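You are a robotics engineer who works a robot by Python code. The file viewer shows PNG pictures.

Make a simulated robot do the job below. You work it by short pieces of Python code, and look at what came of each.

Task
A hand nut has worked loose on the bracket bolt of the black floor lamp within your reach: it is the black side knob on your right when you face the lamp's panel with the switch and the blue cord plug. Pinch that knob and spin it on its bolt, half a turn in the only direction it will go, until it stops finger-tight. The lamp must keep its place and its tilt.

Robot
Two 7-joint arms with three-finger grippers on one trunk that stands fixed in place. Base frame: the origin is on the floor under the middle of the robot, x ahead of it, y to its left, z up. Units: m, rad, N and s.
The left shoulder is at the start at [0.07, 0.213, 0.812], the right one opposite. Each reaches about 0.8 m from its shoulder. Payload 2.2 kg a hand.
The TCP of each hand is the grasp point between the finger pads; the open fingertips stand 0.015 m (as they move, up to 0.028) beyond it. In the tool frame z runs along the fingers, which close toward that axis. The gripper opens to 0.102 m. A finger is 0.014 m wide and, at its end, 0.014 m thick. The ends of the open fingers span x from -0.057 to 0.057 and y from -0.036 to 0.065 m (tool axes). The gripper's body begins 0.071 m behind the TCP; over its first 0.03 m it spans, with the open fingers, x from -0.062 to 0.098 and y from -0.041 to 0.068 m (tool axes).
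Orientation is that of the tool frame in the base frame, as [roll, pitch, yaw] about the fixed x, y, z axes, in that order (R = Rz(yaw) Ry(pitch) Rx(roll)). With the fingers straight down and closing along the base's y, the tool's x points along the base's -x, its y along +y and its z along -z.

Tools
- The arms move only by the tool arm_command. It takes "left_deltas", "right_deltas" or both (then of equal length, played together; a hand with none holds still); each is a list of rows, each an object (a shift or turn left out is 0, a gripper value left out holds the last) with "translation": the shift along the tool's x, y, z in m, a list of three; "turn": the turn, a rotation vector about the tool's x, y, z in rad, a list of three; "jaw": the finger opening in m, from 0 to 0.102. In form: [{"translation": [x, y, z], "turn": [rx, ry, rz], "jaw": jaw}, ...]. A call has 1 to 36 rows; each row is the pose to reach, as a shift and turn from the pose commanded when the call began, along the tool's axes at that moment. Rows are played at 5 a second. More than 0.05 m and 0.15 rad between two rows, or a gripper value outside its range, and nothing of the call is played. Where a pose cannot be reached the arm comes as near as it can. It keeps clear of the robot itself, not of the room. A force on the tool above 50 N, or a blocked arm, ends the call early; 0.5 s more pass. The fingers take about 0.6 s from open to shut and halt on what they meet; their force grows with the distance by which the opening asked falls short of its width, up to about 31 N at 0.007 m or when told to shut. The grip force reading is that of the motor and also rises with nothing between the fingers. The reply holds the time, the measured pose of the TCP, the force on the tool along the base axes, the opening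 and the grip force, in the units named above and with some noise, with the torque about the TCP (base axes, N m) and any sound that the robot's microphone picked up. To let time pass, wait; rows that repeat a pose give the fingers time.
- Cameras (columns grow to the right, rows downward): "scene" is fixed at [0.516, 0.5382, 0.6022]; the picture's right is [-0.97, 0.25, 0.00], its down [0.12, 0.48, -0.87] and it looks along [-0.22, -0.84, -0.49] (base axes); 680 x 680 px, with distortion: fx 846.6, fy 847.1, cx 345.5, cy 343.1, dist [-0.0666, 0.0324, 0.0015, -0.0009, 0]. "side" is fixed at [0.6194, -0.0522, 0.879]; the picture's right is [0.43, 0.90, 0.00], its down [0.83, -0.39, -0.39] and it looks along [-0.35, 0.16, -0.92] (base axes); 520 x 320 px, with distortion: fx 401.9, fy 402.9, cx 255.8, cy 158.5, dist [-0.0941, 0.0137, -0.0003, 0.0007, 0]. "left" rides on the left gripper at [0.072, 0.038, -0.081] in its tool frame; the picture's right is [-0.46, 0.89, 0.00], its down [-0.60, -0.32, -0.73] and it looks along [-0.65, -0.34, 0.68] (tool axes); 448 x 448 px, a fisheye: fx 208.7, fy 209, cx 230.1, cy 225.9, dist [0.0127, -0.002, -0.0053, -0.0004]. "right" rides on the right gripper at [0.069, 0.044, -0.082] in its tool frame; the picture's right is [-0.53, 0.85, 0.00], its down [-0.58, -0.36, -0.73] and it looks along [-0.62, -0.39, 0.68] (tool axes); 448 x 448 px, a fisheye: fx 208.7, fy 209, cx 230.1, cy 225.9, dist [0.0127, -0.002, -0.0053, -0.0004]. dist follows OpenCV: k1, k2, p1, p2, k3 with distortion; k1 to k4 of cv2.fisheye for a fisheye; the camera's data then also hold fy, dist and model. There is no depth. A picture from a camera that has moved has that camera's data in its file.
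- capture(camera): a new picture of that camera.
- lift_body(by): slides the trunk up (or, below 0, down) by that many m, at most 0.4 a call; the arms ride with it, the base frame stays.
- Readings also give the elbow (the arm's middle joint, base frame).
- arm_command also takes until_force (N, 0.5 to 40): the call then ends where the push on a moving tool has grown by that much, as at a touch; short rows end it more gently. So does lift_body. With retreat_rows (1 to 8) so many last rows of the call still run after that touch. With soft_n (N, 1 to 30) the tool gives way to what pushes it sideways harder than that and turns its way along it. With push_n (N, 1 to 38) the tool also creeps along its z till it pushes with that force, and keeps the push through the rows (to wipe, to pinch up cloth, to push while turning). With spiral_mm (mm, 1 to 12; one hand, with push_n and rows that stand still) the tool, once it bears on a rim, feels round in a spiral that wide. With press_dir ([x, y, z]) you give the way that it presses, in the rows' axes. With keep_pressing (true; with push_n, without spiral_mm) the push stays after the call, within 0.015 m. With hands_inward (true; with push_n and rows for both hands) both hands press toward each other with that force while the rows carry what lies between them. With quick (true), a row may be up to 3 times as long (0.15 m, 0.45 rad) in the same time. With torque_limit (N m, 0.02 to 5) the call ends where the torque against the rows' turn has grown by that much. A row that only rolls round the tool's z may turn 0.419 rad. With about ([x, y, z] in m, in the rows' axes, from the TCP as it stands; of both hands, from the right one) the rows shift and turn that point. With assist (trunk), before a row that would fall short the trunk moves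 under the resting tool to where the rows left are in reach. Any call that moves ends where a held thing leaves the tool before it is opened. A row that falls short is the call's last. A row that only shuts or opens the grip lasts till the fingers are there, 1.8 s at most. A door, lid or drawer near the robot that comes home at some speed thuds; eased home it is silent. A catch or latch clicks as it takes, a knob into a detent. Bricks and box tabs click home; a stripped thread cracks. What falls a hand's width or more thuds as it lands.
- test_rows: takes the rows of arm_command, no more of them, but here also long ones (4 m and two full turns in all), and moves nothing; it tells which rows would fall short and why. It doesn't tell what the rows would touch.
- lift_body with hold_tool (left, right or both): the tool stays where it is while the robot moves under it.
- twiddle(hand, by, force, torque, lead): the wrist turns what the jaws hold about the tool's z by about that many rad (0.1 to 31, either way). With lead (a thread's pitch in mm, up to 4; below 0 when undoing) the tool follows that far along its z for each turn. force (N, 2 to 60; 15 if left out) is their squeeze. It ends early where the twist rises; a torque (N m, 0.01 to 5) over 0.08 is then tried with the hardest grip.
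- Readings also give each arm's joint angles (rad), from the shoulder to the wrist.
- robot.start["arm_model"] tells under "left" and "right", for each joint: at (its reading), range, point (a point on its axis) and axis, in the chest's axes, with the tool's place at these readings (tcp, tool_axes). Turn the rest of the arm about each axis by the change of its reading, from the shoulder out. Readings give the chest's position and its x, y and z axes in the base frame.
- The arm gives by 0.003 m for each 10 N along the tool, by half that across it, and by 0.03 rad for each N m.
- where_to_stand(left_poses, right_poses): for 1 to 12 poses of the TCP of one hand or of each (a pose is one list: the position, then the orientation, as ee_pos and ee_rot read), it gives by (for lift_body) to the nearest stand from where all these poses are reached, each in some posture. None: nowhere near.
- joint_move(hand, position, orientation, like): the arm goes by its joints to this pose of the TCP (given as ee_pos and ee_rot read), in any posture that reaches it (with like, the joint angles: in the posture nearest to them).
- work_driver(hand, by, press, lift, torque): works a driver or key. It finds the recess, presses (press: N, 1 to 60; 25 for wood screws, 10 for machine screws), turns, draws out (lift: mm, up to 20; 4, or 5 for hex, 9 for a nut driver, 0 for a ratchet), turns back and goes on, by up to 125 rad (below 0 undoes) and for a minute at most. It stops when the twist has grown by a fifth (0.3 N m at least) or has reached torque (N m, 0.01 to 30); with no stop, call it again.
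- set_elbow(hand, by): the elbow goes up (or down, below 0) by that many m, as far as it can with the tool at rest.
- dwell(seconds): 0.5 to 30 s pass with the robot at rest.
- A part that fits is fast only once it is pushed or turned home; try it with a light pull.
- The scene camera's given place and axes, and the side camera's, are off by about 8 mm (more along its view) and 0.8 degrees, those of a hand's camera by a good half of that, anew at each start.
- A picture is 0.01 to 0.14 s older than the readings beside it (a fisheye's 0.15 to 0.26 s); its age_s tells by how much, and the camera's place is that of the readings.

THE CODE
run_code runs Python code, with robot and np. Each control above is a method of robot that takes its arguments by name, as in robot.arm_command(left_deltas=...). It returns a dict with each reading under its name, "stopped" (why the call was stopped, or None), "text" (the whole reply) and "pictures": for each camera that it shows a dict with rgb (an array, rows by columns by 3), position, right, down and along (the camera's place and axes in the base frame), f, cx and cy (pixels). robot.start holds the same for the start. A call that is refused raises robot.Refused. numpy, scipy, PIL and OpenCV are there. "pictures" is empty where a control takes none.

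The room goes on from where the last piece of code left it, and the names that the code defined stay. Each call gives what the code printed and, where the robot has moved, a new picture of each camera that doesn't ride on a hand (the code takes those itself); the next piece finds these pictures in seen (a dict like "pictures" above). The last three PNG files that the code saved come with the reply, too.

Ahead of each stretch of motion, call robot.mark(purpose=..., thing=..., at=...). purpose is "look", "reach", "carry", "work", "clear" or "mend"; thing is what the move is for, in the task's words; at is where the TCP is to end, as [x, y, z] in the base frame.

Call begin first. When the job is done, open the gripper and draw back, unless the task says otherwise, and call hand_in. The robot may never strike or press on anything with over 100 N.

Request:
begin()

```text
The code runs in /workdir/runs/start0.
t: 0.0
left_ee_pos: [0.428, 0.1535, 0.4028]
left_ee_rot: [3.141, 0.001, 3.141]
left_force: [0.1, -0.1, 0.0]
left_ft_torque: [0.0, -0.02, 0.0]
left_width: 0.0998
left_grasp_force: 0.0
left_joint angles: [0.239, -0.01, -0.188, 1.765, 0.038, -2.0, 0.201]
left_elbow: [0.1664, 0.2074, 0.5263]
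right_ee_pos: [0.3741, -0.1771, 0.3727]
right_ee_rot: [-3.141, 0.0, -3.141]
right_force: [-0.2, 0.0, -0.1]
right_ft_torque: [-0.01, 0.01, 0.01]
right_width: 0.0995
right_grasp_force: 0.1
right_joint angles: [0.297, 0.588, -0.73, 1.918, 0.639, -1.714, 0.799]
right_elbow: [0.1651, -0.3654, 0.5718]
trunk travel left (down, up): [-0.35, 0.59]
chest position: [0.0009, -0.0004, 0.8117]
chest axes: [[1.0, 0.0002, 0.0], [-0.0002, 1.0, 0.0], [0.0, 0.0, 1.0]]
at 0 s; pictures: scene, side
```

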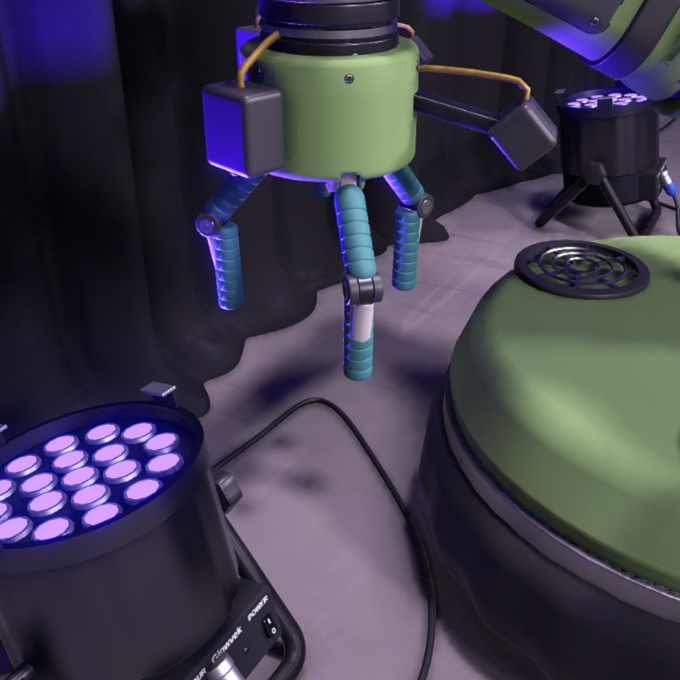

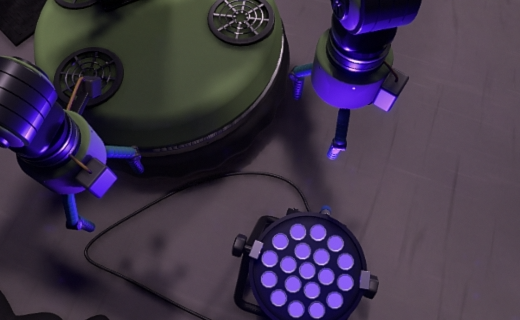

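```python
import numpy as np, cv2
from PIL import Image
print(robot.start.keys())
P={}
for c in ['scene','side','left','right']:
    r=robot.capture(camera=c)
    P[c]=r['pictures'][c]
    print(c,{k:v for k,v in P[c].items() if k!='rgb'})
def save(name,im,s=1,gamma=1):
    im=(255*(im/255.)**gamma).astype(np.uint8)
    im=cv2.resize(im,None,fx=s,fy=s,interpolation=cv2.INTER_CUBIC)
    Image.fromarray(im).save(name)
save('side.png',P['side']['rgb'],3,0.6)
save('hands.png',np.hstack([P['left']['rgb'],P['right']['rgb']]),2,0.6)
save('scene.png',P['scene']['rgb'],2,0.6)
print(robot.start['arm_model'])
```

```text
dict_keys(['stopped', 'text', 't', 'left_ee_pos', 'left_ee_rot', 'left_force', 'left_ft_torque', 'left_width', 'left_grasp_force', 'left_joint angles', 'left_elbow', 'right_ee_pos', 'right_ee_rot', 'right_force', 'right_ft_torque', 'right_width', 'right_grasp_force', 'right_joint angles', 'right_elbow', 'trunk travel left (down, up)', 'chest position', 'chest axes', 'pictures', 'arm_model'])
scene {'position': array([0.516 , 0.5382, 0.6022]), 'right': array([-0.9673,  0.2536,  0.    ]), 'down': array([ 0.1248,  0.4759, -0.8706]), 'along': array([-0.2207, -0.8421, -0.492 ]), 'f': 846.6, 'cx': 345.5, 'cy': 343.1, 'fy': 847.1, 'dist': array([-0.0666,  0.0324,  0.0015, -0.0009,  0.    ]), 'model': 'radial', 'age_s': 0.048}
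side {'position': array([ 0.6194, -0.0522,  0.879 ]), 'right': array([0.4258, 0.9048, 0.    ]), 'down': array([ 0.8343, -0.3926, -0.3869]), 'along': array([-0.3501,  0.1648, -0.9221]), 'f': 401.9, 'cx': 255.8, 'cy': 158.5, 'fy': 402.9, 'dist': array([-0.0941,  0.0137, -0.0003,  0.0007,  0.    ]), 'model': 'radial', 'age_s': 0.039}
left {'position': array([0.3579, 0.1908, 0.4846]), 'right': array([4.647e-01, 8.855e-01, 3.000e-04]), 'down': array([ 0.6049, -0.3177,  0.7301]), 'along': array([ 0.6466, -0.3392, -0.6833]), 'f': 208.7, 'cx': 230.1, 'cy': 225.9, 'fy': 209.0, 'dist': array([ 0.0127, -0.002 , -0.0053, -0.0004]), 'model': 'fisheye', 'age_s': 0.205}
right {'position': array([ 0.3064, -0.1331,  0.4541]), 'right': array([ 0.5338,  0.8456, -0.0012]), 'down': array([ 0.5771, -0.3632,  0.7316]), 'along': array([ 0.6182, -0.3912, -0.6819]), 'f': 208.7, 'cx': 230.1, 'cy': 225.9, 'fy': 209.0, 'dist': array([ 0.0127, -0.002 , -0.0053, -0.0004]), 'model': 'fisheye', 'age_s': 0.208}
{'left': {'at': [0.23946, -0.0103, -0.18797, 1.76383, 0.03787, -2.00085, 0.20124], 'range': [[-1.15192, 2.96706], [-0.40143, 2.56563], [-2.56563, 2.56563], [0.03491, 2.51327], [-2.86234, 2.86234], [-2.00713, 2.00713], [-3.00197, 3.00197]], 'point': [[0.07, 0.1462, 0.0], [0.07, 0.2133, 0.0], [0.0915, 0.2123, -0.0879], [0.1689, 0.2048, -0.2862], [0.2602, 0.1873, -0.2752], [0.4289, 0.153, -0.1962], [0.4289, 0.153, -0.2512]], 'axis': [[0.0, -1.0, 0.0], [0.9715, 0.0, 0.2372], [-0.2372, 0.0104, 0.9714], [-0.1839, -0.9823, -0.0344], [-0.8907, 0.1813, -0.4169], [-0.1995, -0.9799, 0.0001], [0.0001, 0.0001, 1.0]], 'slides': [False, False, False, False, False, False, False], 'tcp': [0.4288, 0.153, -0.4097], 'tool_axes': [[-1.0, -0.0003, 0.0001], [-0.0003, 1.0, -0.0001], [-0.0001, -0.0001, -1.0]]}, 'right': {'at':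 [0.29758, 0.5887, -0.72937, 1.91759, 0.63931, -1.71444, 0.79988], 'range': [[-1.15192, 2.96706], [-0.40143, 2.56563], [-2.56563, 2.56563], [0.03491, 2.51327], [-2.86234, 2.86234], [-2.00713, 2.00713], [-3.00197, 3.00197]], 'point': [[0.07, -0.1462, 0.0], [0.07, -0.2133, 0.0], [0.0921, -0.2635, -0.0719], [0.1671, -0.3648, -0.2437], [0.2432, -0.3112, -0.2538], [0.3737, -0.1767, -0.2267], [0.3737, -0.1768, -0.2817]], 'axis': [[0.0, -1.0, 0.0], [-0.9561, 0.0, -0.2931], [0.2438, -0.5552, -0.7952], [0.5158, -0.6201, 0.5911], [0.6895, 0.71, 0.1431], [0.7173, -0.6968, 0.0008], [0.0005, -0.0006, -1.0]], 'slides': [False, False, False, False, False, False, False], 'tcp': [0.3738, -0.1769, -0.4402], 'tool_axes': [[-1.0, 0.0, -0.0005], [0.0, 1.0, -0.0006], [0.0005, -0.0006, -1.0]]}}
at 0 s; pictures: side.png, hands.png, scene.png
```

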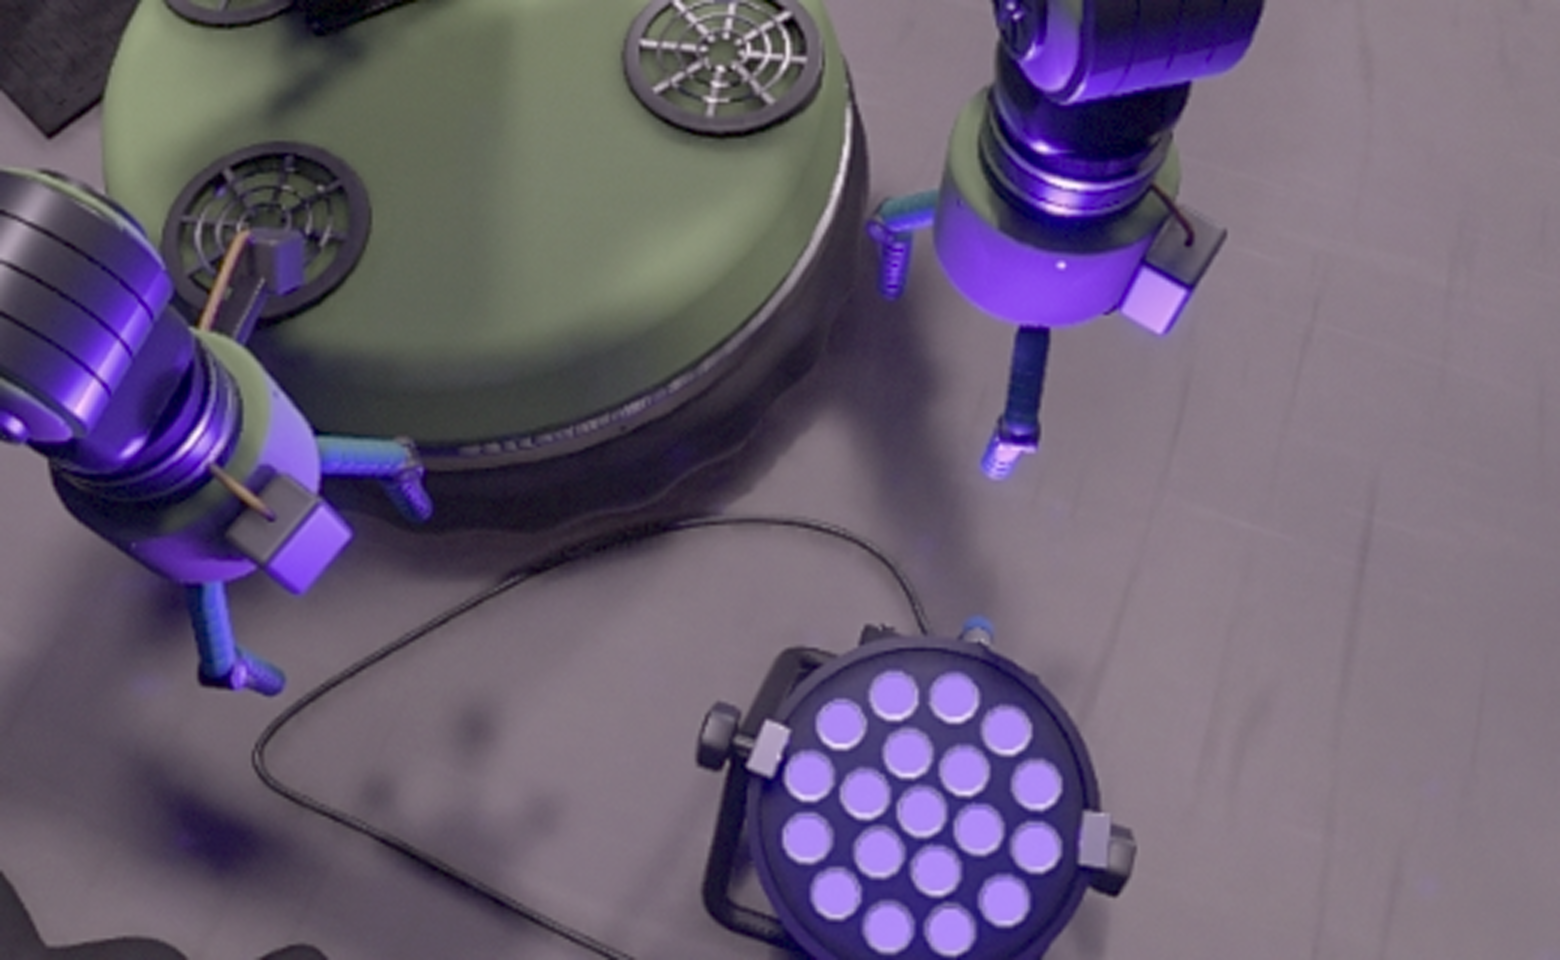

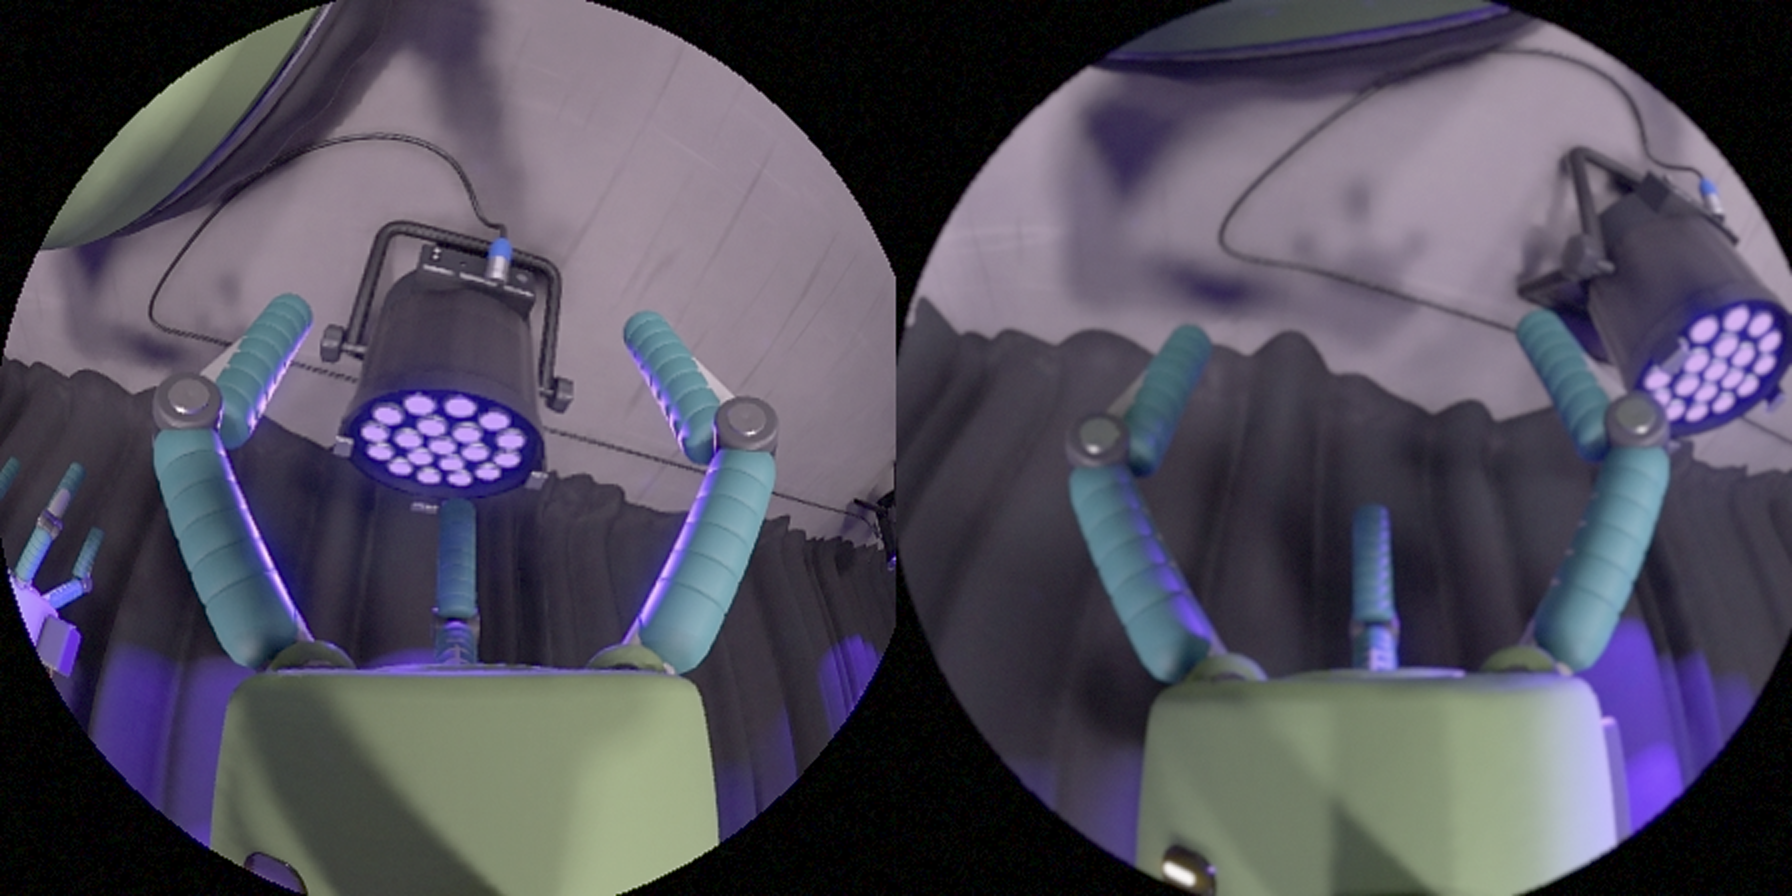

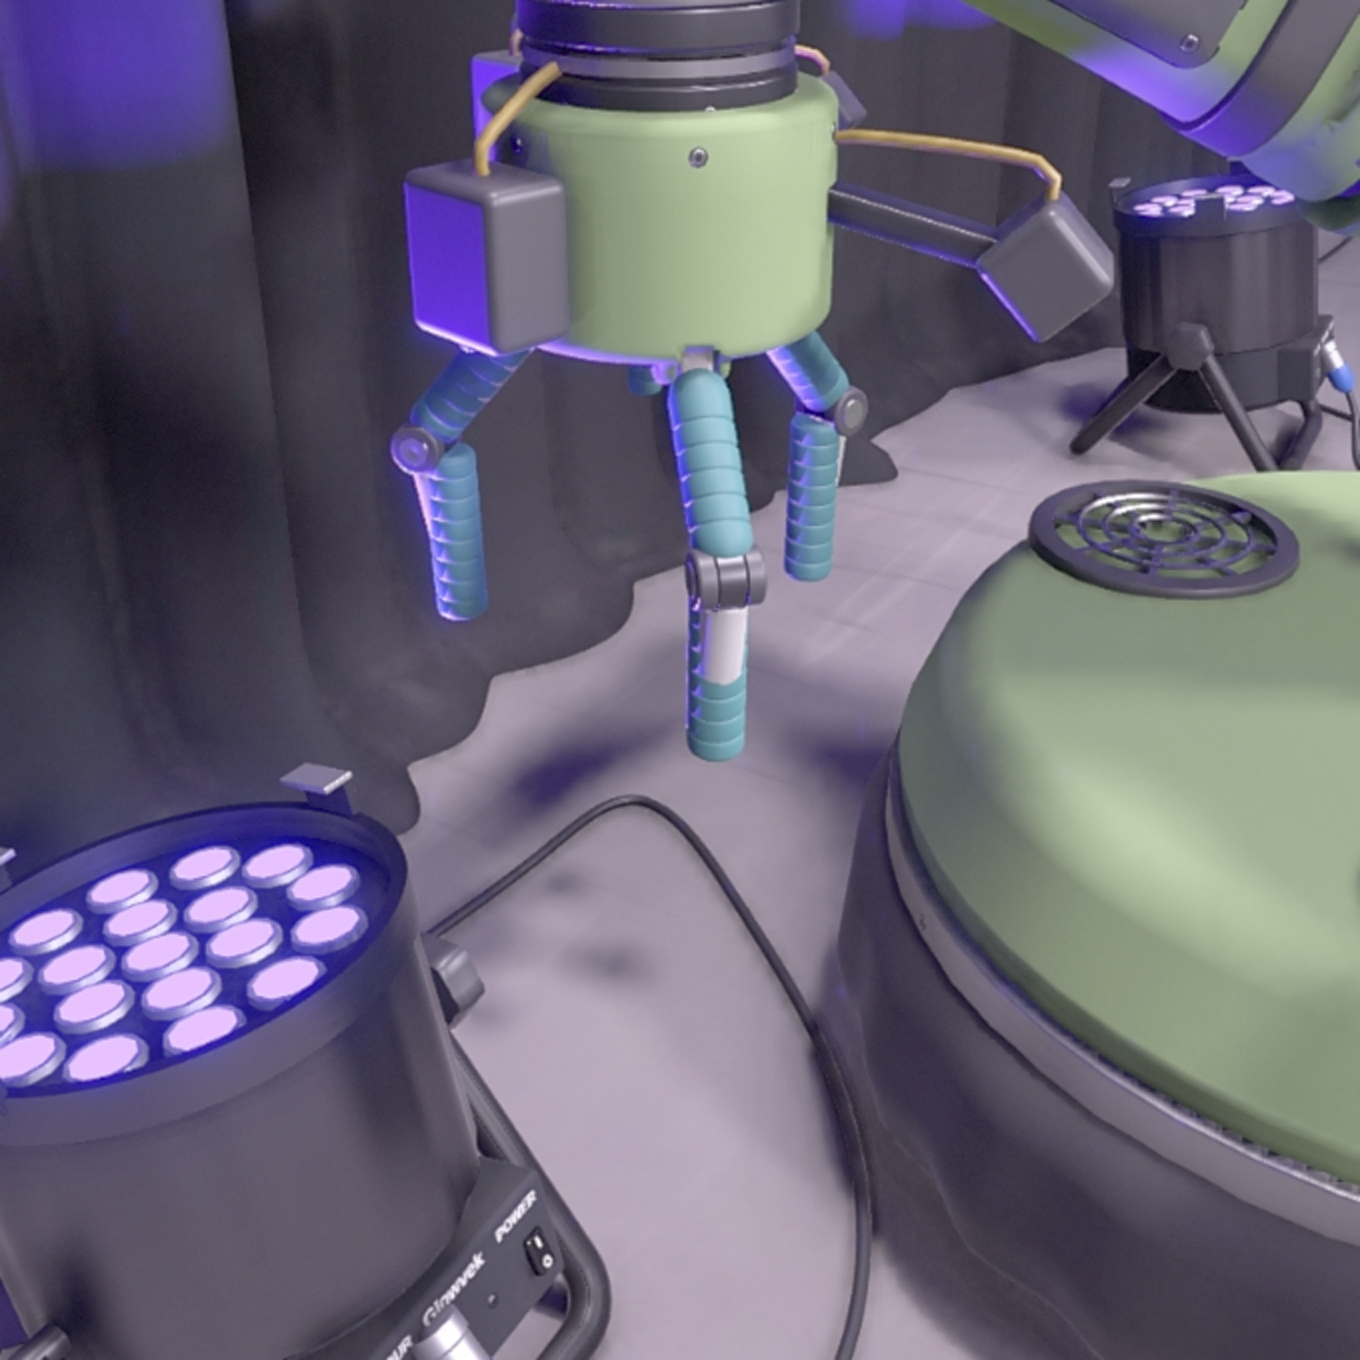

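```python
def crop(name,pic,x0,y0,x1,y1,s=8,gamma=0.55,step=10,pts=None):
    im=pic['rgb'][y0:y1,x0:x1]
    im=(255*(im/255.)**gamma).astype(np.uint8)
    im=cv2.resize(im,None,fx=s,fy=s,interpolation=cv2.INTER_CUBIC).copy()
    for x in range((x0//step+1)*step,x1,step):
        X=int((x-x0+.5)*s); cv2.line(im,(X,0),(X,8),(255,255,0),1); cv2.putText(im,str(x),(X-12,20),0,0.4,(255,255,0),1)
    for y in range((y0//step+1)*step,y1,step):
        Y=int((y-y0+.5)*s); cv2.line(im,(0,Y),(8,Y),(255,255,0),1); cv2.putText(im,str(y),(10,Y+4),0,0.4,(255,255,0),1)
    if pts is not None:
        for p in pts:
            cv2.circle(im,(int((p[0]-x0+.5)*s),int((p[1]-y0+.5)*s)),2,(255,0,0),-1)
    Image.fromarray(im).save(name); return im
def avg(c,n=6):
    ps=[robot.capture(camera=c)['pictures'][c] for i in range(n)]
    p=dict(ps[0]); p['rgb']=np.mean([q['rgb'] for q in ps],0).astype(np.uint8)
    for k in ['position','right','down','along']: p[k]=np.mean([q[k] for q in ps],0)
    return p
for c in P: P[c]=avg(c)
crop('a.png',P['side'],220,195,390,320,8)
crop('b.png',P['left'],150,100,300,265,8)
crop('c.png',P['right'],295,60,448,235,8)
```

```text
at 0 s; pictures: a.png, b.png, c.png
```

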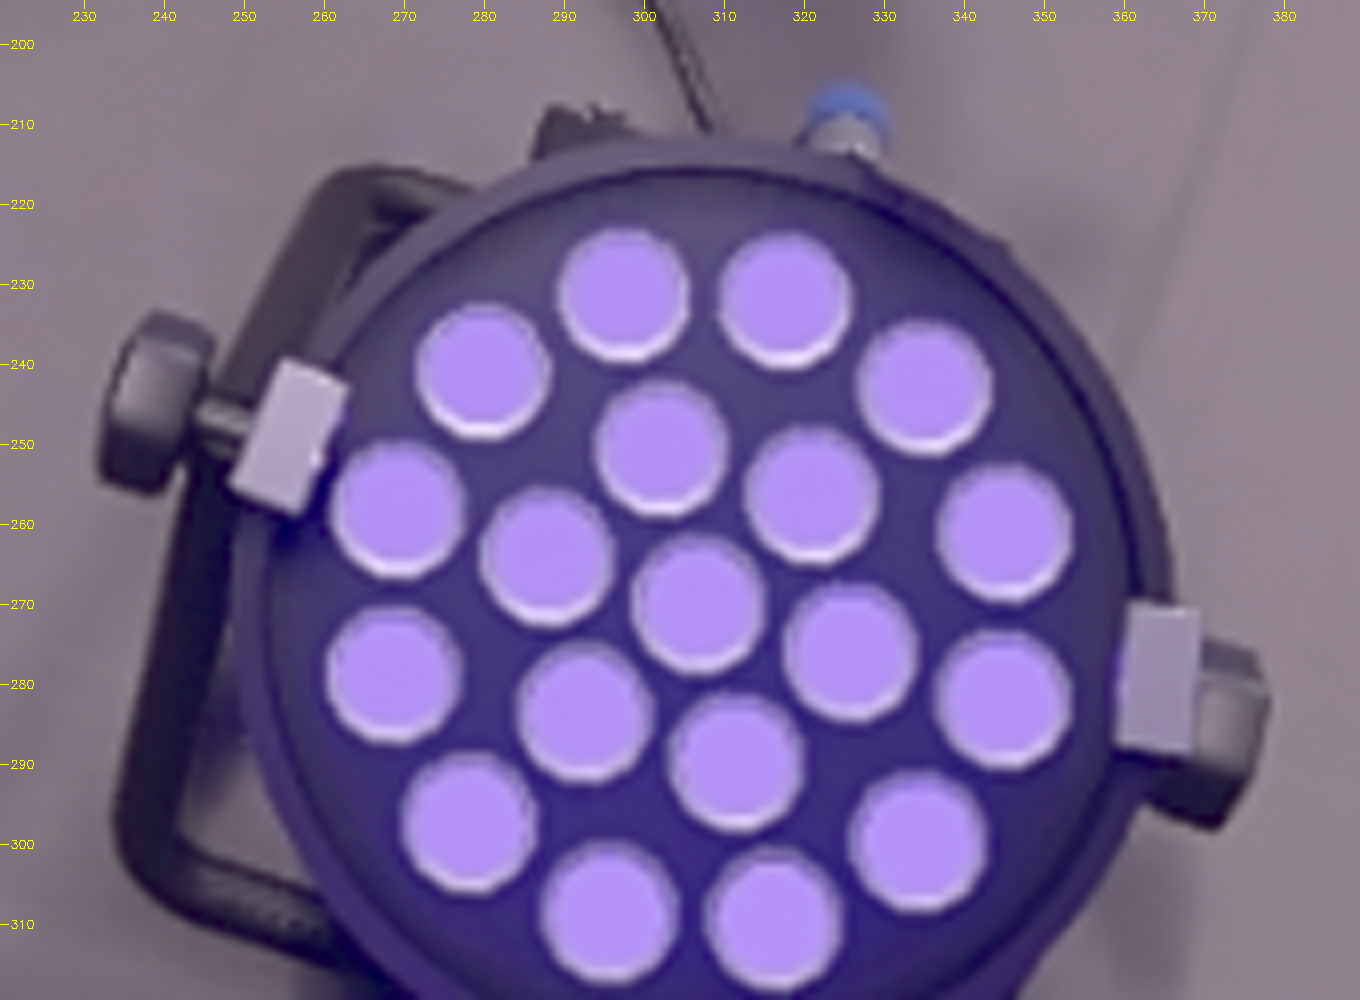

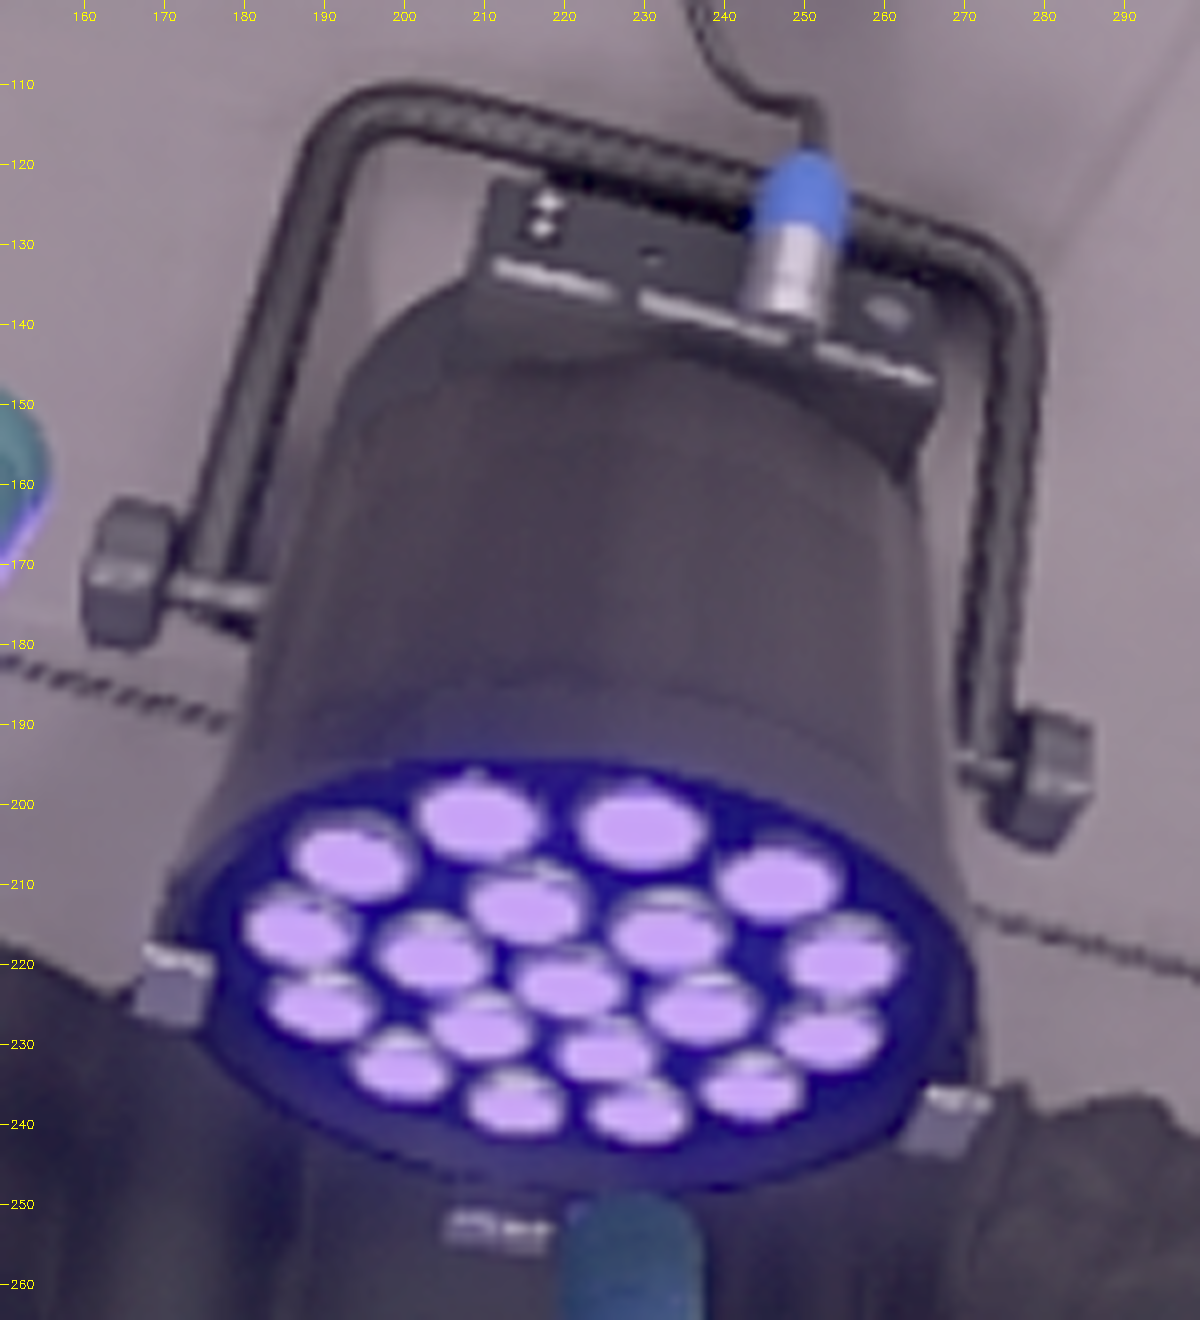

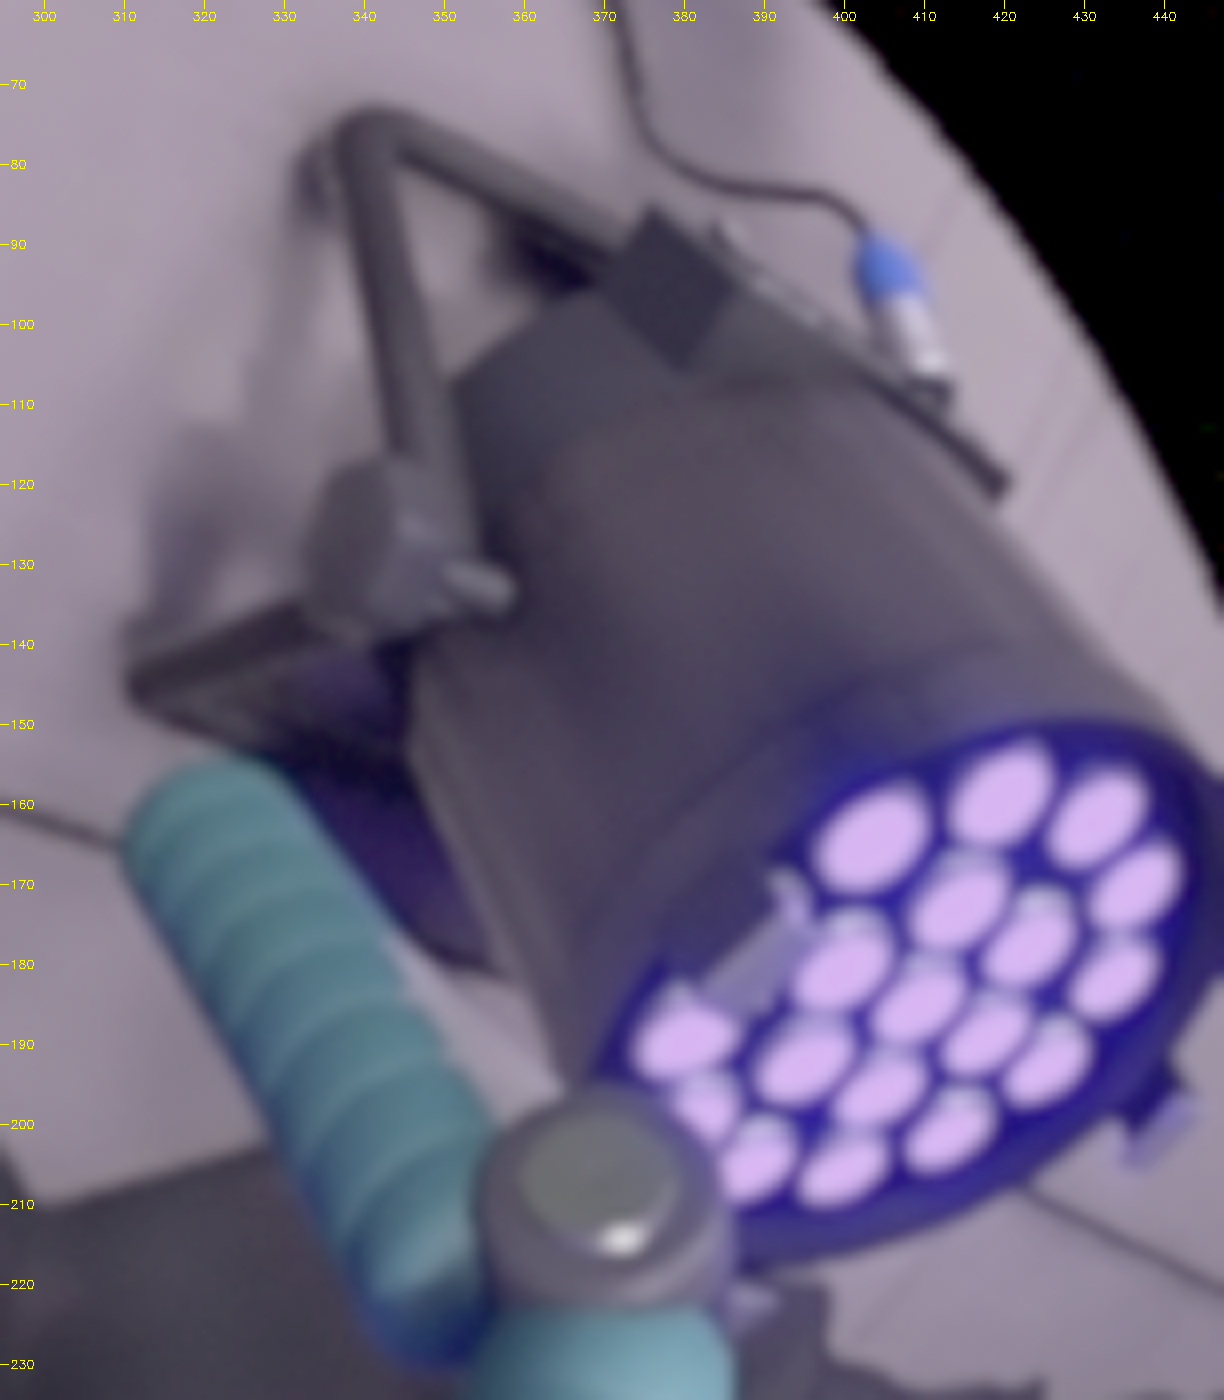

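```python
from scipy.spatial.transform import Rotation as Rot
from scipy.optimize import least_squares
def camR(p): 
    R=np.array([p['right'],p['down'],p['along']]); u,s,vt=np.linalg.svd(R); return u@vt
def K(p): return np.array([[p['f'],0,p['cx']],[0,p['fy'],p['cy']],[0,0,1.]])
def ray(p,uv):
    uv=np.array(uv,float).reshape(1,1,2)
    if p['model']=='fisheye': n=cv2.fisheye.undistortPoints(uv,K(p),np.array(p['dist'],float))
    else: n=cv2.undistortPoints(uv,K(p),np.array(p['dist'],float))
    d=camR(p).T@np.array([n[0,0,0],n[0,0,1],1.]); return d/np.linalg.norm(d)
def proj(p,X):
    X=np.atleast_2d(X); Xc=(X-p['position'])@camR(p).T
    if p['model']=='fisheye':
        r=np.hypot(Xc[:,0],Xc[:,1]); th=np.arctan2(r,Xc[:,2]); k=p['dist']
        td=th*(1+k[0]*th**2+k[1]*th**4+k[2]*th**6+k[3]*th**8)
        return np.c_[p['f']*td*Xc[:,0]/r+p['cx'],p['fy']*td*Xc[:,1]/r+p['cy']]
    return cv2.projectPoints(Xc,np.zeros(3),np.zeros(3),K(p),np.array(p['dist'],float))[0][:,0]
def tri(obs):
    A=np.zeros((3,3));b=np.zeros(3)
    for p,uv in obs:
        d=ray(p,uv);M=np.eye(3)-np.outer(d,d);A+=M;b+=M@p['position']
    X=np.linalg.solve(A,b)
    return X,[np.round(proj(p,X)[0]-uv,1) for p,uv in obs]
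np.set_printoptions(precision=4,suppress=True)
print(tri([(P['side'],(238.5,244.5)),(P['left'],(165,171)),(P['right'],(341,128))]))
print(tri([(P['side'],(238.5,244.5)),(P['left'],(165,171)),(P['right'],(341,128)),(P['scene'],(225,488))]))
print(tri([(P['side'],(370,286)),(P['left'],(279.5,197))]))
print(tri([(P['side'],(306.5,270)),(P['left'],(220.5,222.5)),(P['right'],(409,185)),(P['scene'],(79,477))]))
crop('a.png',P['scene'],0,370,330,680,4,step=20)
crop('b.png',P['scene'],195,450,265,530,12,step=10)
```

```text
(array([ 0.4849, -0.0252,  0.1384]), [array([-0.6,  3.4]), array([-1.5,  0.8]), array([ 2.4, -3.6])])
(array([ 0.4806, -0.0253,  0.145 ]), [array([-1.7,  0.6]), array([-3.7,  1.1]), array([ 3.4, -4.3]), array([-9.3,  5. ])])
(array([0.6482, 0.1572, 0.146 ]), [array([-0.4,  0. ]), array([0.3, 0. ])])
(array([0.5805, 0.0496, 0.2332]), [array([-2.6,  1.7]), array([-2.8,  1.1]), array([ 3.8, -1.5]), array([-4.1,  6.8])])
at 0 s; pictures: a.png, b.png
```

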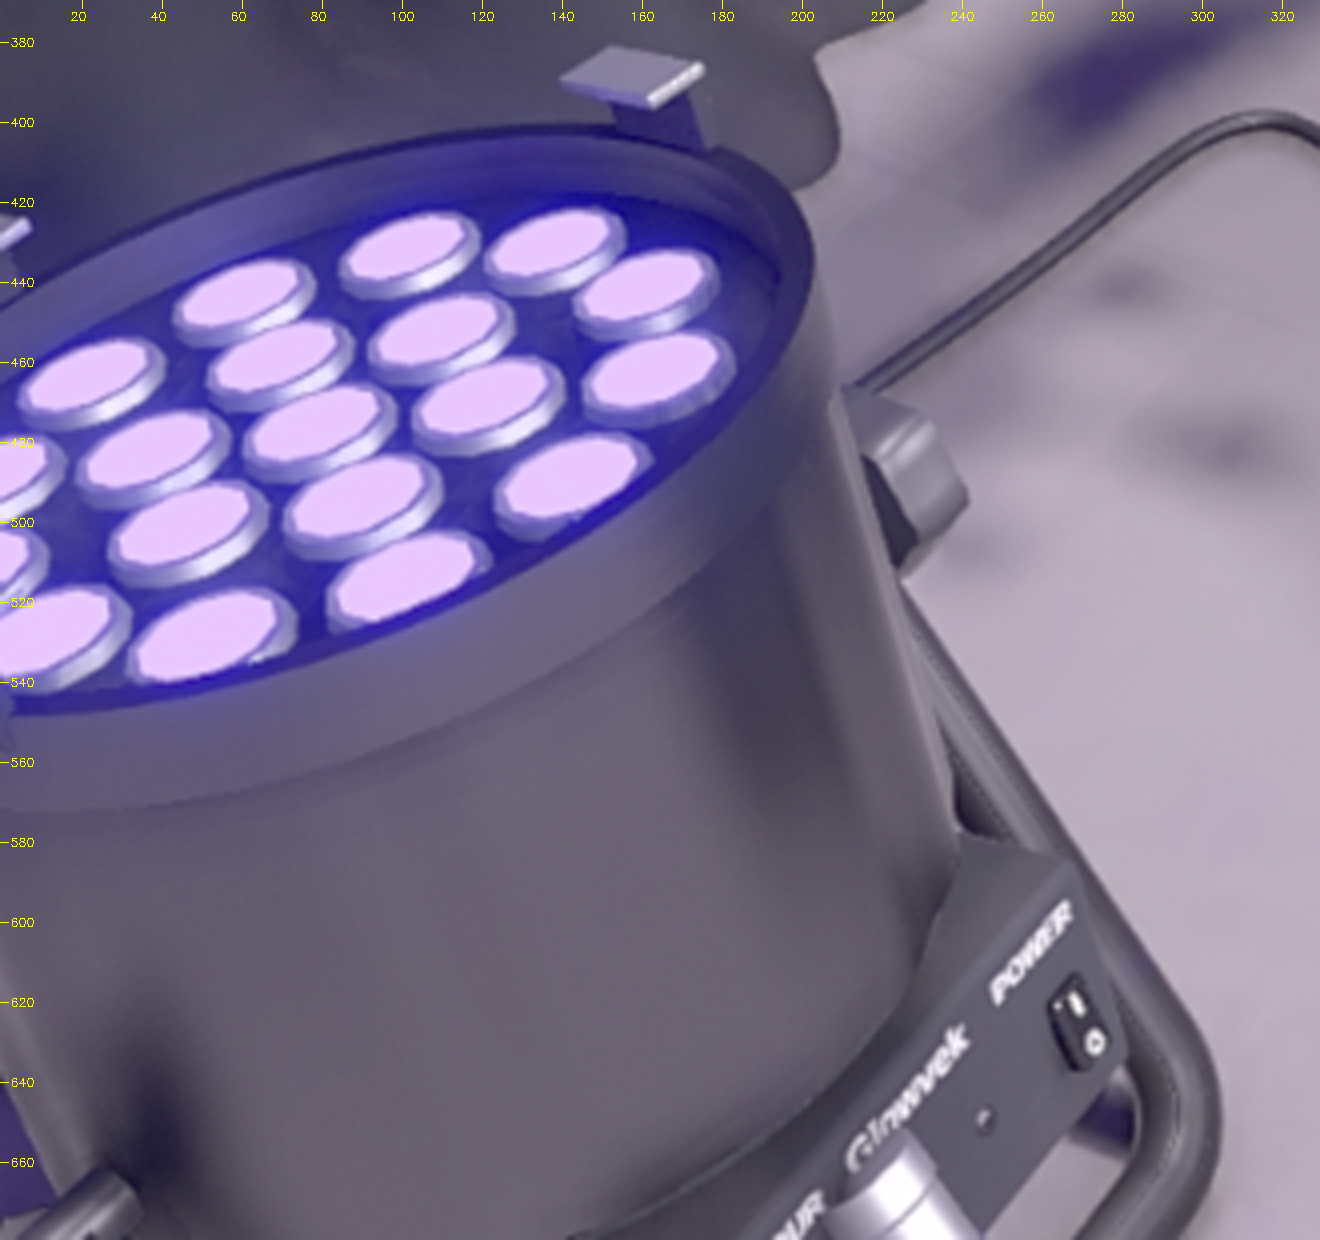

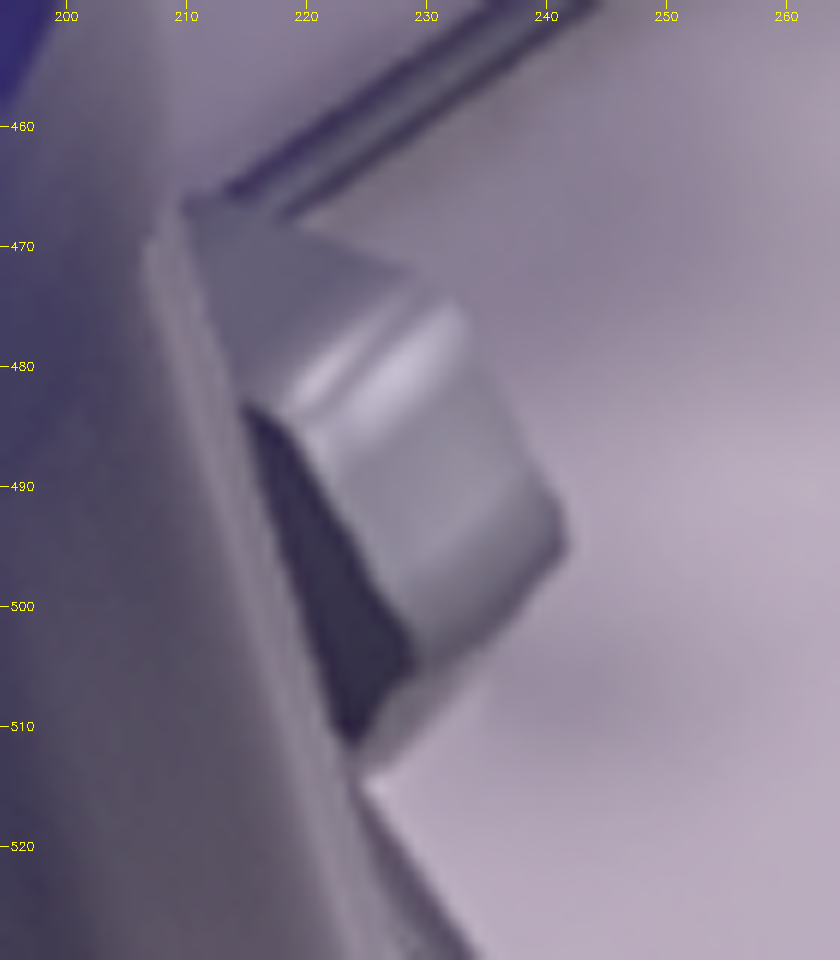

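```python
from scipy import ndimage as ndi
def leds(p,box,thr,ch=0):
    x0,y0,x1,y1=box
    im=p['rgb'][y0:y1,x0:x1].astype(float)
    s=4
    g=cv2.resize(im[...,ch],None,fx=s,fy=s,interpolation=cv2.INTER_CUBIC)
    m=g>thr
    m=ndi.binary_opening(m,np.ones((7,7)))
    d=ndi.distance_transform_edt(m)
    core=d>7
    L,n=ndi.label(core)
    out=[]
    for i in range(1,n+1):
        yy,xx=np.nonzero(L==i)
        if len(xx)<20: continue
        out.append([(xx.mean()+.5)/s-.5+x0,(yy.mean()+.5)/s-.5+y0,len(xx)])
    return np.array(out)
for c,uv in [('side',(306,270)),('left',(220,222)),('right',(409,185)),('scene',(79,477))]: print(c,P[c]['rgb'][uv[1],uv[0]])
LB={'side':(255,218,358,320),'left':(176,194,268,246),'right':(370,148,448,215),'scene':(0,415,190,548)}
LD={}
ims=[]
for c in LB:
    v=P[c]['rgb'][{'side':270,'left':222,'right':185,'scene':477}[c],{'side':306,'left':220,'right':409,'scene':79}[c],0]
    LD[c]=leds(P[c],LB[c],v*(0.7 if c!='scene' else 0.9))
    print(c,len(LD[c])); print(np.round(LD[c],1))
crop('a.png',P['left'],*LB['left'],10,pts=LD['left'])
crop('b.png',P['right'],*LB['right'],10,pts=LD['right'])
crop('c.png',P['scene'],*LB['scene'],5,pts=LD['scene'])
```

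```text
side [137  93 244]
left [166 116 239]
right [189 139 234]
scene [219 162 254]
side 20
[[ 297.5  231.8 2025. ]
 [ 317.7  232.6 1960. ]
 [ 279.8  241.4 1986. ]
 [ 335.1  243.5 1892. ]
 [ 256.7  247.5  879. ]
 [ 302.2  251.1 1953. ]
 [ 321.   257.  1939. ]
 [ 269.2  258.8 1901. ]
 [ 345.2  261.6 1896. ]
 [ 287.8  264.8 1903. ]
 [ 306.8  270.7 1874. ]
 [ 325.8  276.6 1861. ]
 [ 268.4  279.4 1837. ]
 [ 344.9  282.6 1807. ]
 [ 292.5  284.3 1814. ]
 [ 311.6  290.4 1805. ]
 [ 278.1  298.  1814. ]
 [ 334.5  300.3 1780. ]
 [ 295.6  309.3 1769. ]
 [ 316.4  310.2 1742. ]]
left 19
[[209.2 202.1 615. ]
 [229.6 203.2 608. ]
 [193.3 207.4 468. ]
 [246.7 210.2 508. ]
 [215.3 213.4 446. ]
 [186.7 216.4 345. ]
 [232.9 216.9 382. ]
 [203.8 219.2 423. ]
 [254.8 220.  400. ]
 [220.9 223.1 304. ]
 [189.7 225.5 249. ]
 [236.9 226.  291. ]
 [209.5 228.1 292. ]
 [253.1 229.3 244. ]
 [225.7 231.6 213. ]
 [199.6 233.  222. ]
 [243.2 235.8 169. ]
 [213.8 237.5 189. ]
 [230.1 238.8 161. ]]
right 18
[[419.8 159.4 523. ]
 [431.6 162.  396. ]
 [403.7 164.8 616. ]
 [436.3 170.8 263. ]
 [414.6 172.9 434. ]
 [423.4 177.4 360. ]
 [400.  180.6 466. ]
 [433.9 181.8 199. ]
 [409.5 185.  348. ]
 [418.  189.  240. ]
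 [380.4 189.8 392. ]
 [395.4 192.4 341. ]
 [425.7 192.4 184. ]
 [404.7 195.9 246. ]
 [383.  197.7  92. ]
 [413.4 200.9 164. ]
 [389.1 204.5 200. ]
 [400.2 205.6 153. ]]
scene 19
[[ 137.3  430.5 2435. ]
 [ 100.9  431.5 2222. ]
 [ 160.3  441.2 2868. ]
 [  59.5  443.2 2246. ]
 [ 108.8  452.2 2769. ]
 [  68.5  458.8 2697. ]
 [ 163.1  462.1 3502. ]
 [  21.4  463.5 2593. ]
 [ 120.4  468.9 3356. ]
 [  78.4  475.5 3268. ]
 [  36.6  482.2 3181. ]
 [ 142.1  489.  4222. ]
 [   3.2  485.8  925. ]
 [  89.   494.  3921. ]
 [  45.4  500.8 3812. ]
 [   1.3  508.3  373. ]
 [ 100.6  513.7 4391. ]
 [  11.1  527.4 4131. ]
 [  51.2  528.6 4836. ]]
at 0 s; pictures: a.png, b.png, c.png
```

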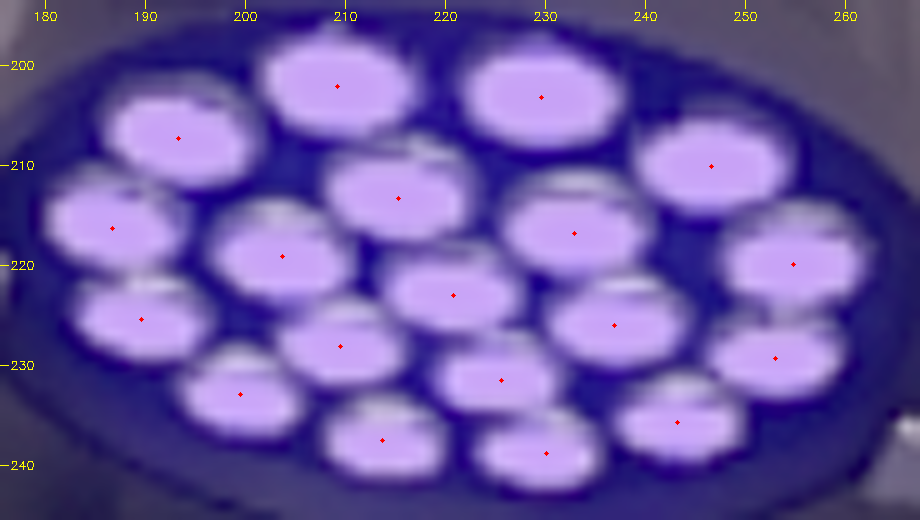

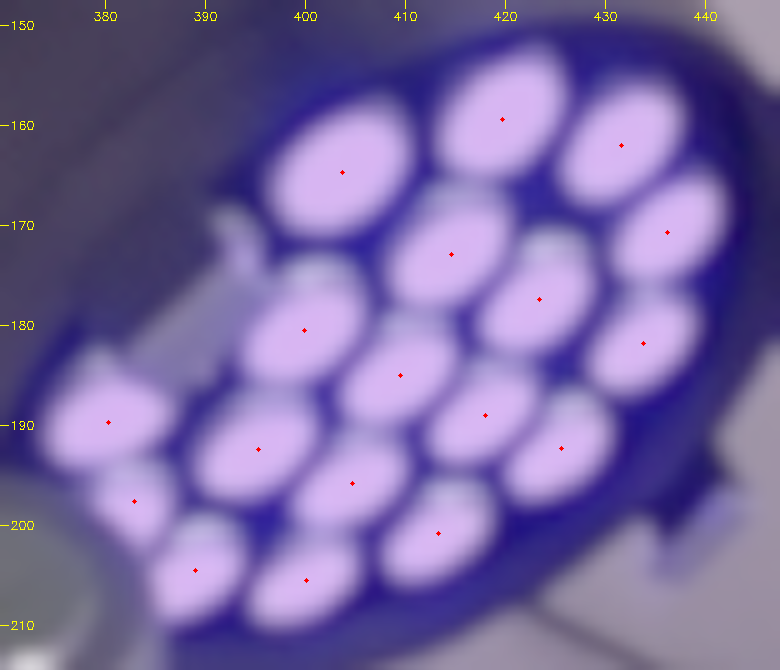

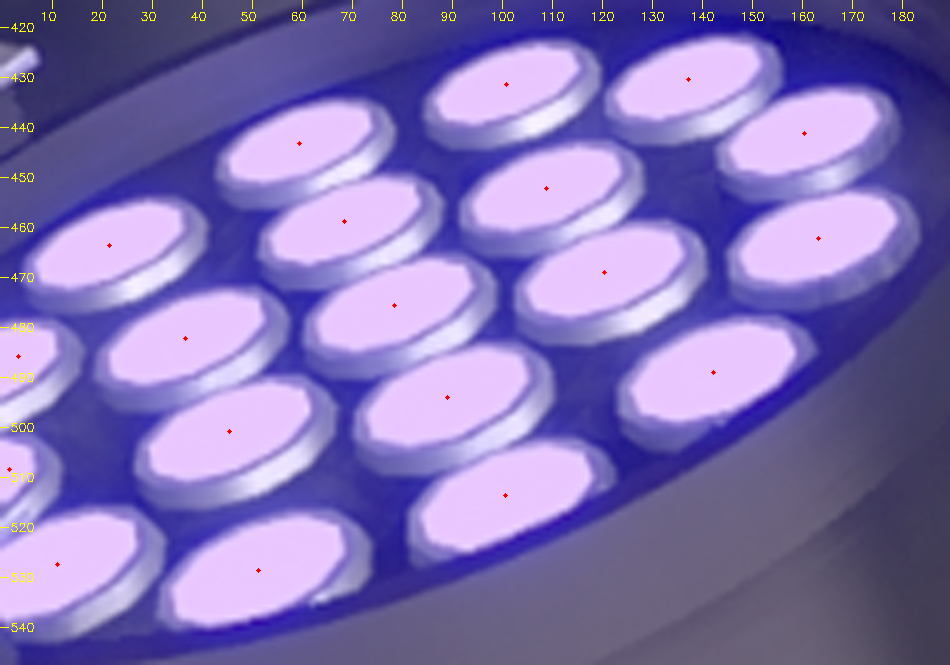

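```python
st=robot.capture(camera='side')
def pose(r,h): return np.array(r[h+'_ee_pos']),Rot.from_euler('xyz',r[h+'_ee_rot']).as_matrix()
print(st['text'])
rs=[robot.capture(camera='side') for i in range(8)]
def mpose(rs,h):
    return np.mean([r[h+'_ee_pos'] for r in rs],0),Rot.from_euler('xyz',[r[h+'_ee_rot'] for r in rs]).mean().as_matrix()
H0={h:mpose(rs,h) for h in ['left','right']}
def fingpts(T,w,zs=(0.015,0.0,-0.015),rf=0.007):
    out=[]
    for a in np.radians([90,210,330]):
        for z in zs:
            out.append(T[0]+T[1]@np.array([(w/2+rf)*np.cos(a),(w/2+rf)*np.sin(a),z]))
    return np.array(out)
crop('a.png',P['scene'],190,170,440,400,5,pts=proj(P['scene'],fingpts(H0['left'],0.1)))
crop('b.png',P['right'],70,140,400,340,4,pts=proj(P['right'],fingpts(H0['right'],0.1)))
crop('c.png',P['side'],40,40,380,250,4,pts=proj(P['side'],np.r_[fingpts(H0['left'],0.1),fingpts(H0['right'],0.1)]))
```

```text
taken
Traceback (most recent call last):
  File "code5", line 8, in <module>
    H0={h:mpose(rs,h) for h in ['left','right']}
          ~~~~~^^^^^^
  File "code5", line 7, in mpose
    return np.mean([r[h+'_ee_pos'] for r in rs],0),Rot.from_euler('xyz',[r[h+'_ee_rot'] for r in rs]).mean().as_matrix()
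                    ~^^^^^^^^^^^^^
KeyError: 'left_ee_pos'
at 0 s; pictures: none, as the robot has not moved
```

```python
H0={h:pose(robot.start,h) for h in ['left','right']}
def fingpts(T,w,zs=(0.015,0.0,-0.015),rf=0.007):
    out=[]
    for a in np.radians([90,210,330]):
        for z in zs:
            out.append(T[0]+T[1]@np.array([(w/2+rf)*np.cos(a),(w/2+rf)*np.sin(a),z]))
    return np.array(out)
crop('a.png',P['scene'],190,170,440,400,5,pts=proj(P['scene'],fingpts(H0['left'],0.1)))
crop('b.png',P['right'],70,140,400,340,4,pts=proj(P['right'],fingpts(H0['right'],0.1)))
crop('c.png',P['side'],40,40,380,250,4,pts=proj(P['side'],np.r_[fingpts(H0['left'],0.1),fingpts(H0['right'],0.1)]))
for h in H0:
    print(h,H0[h][1].T@(P[h]['position']-H0[h][0]), camR(P[h])@H0[h][1])
```

```text
left [ 0.07    0.0373 -0.0818] [[-0.4642  0.8857  0.0007]
 [-0.6059 -0.3169 -0.7297]
 [-0.6461 -0.3392  0.6837]]
right [ 0.0677  0.044  -0.0814] [[-0.5343  0.8453  0.0007]
 [-0.5768 -0.364  -0.7313]
 [-0.6179 -0.3911  0.6821]]
at 0 s; pictures: a.png, b.png, c.png
```

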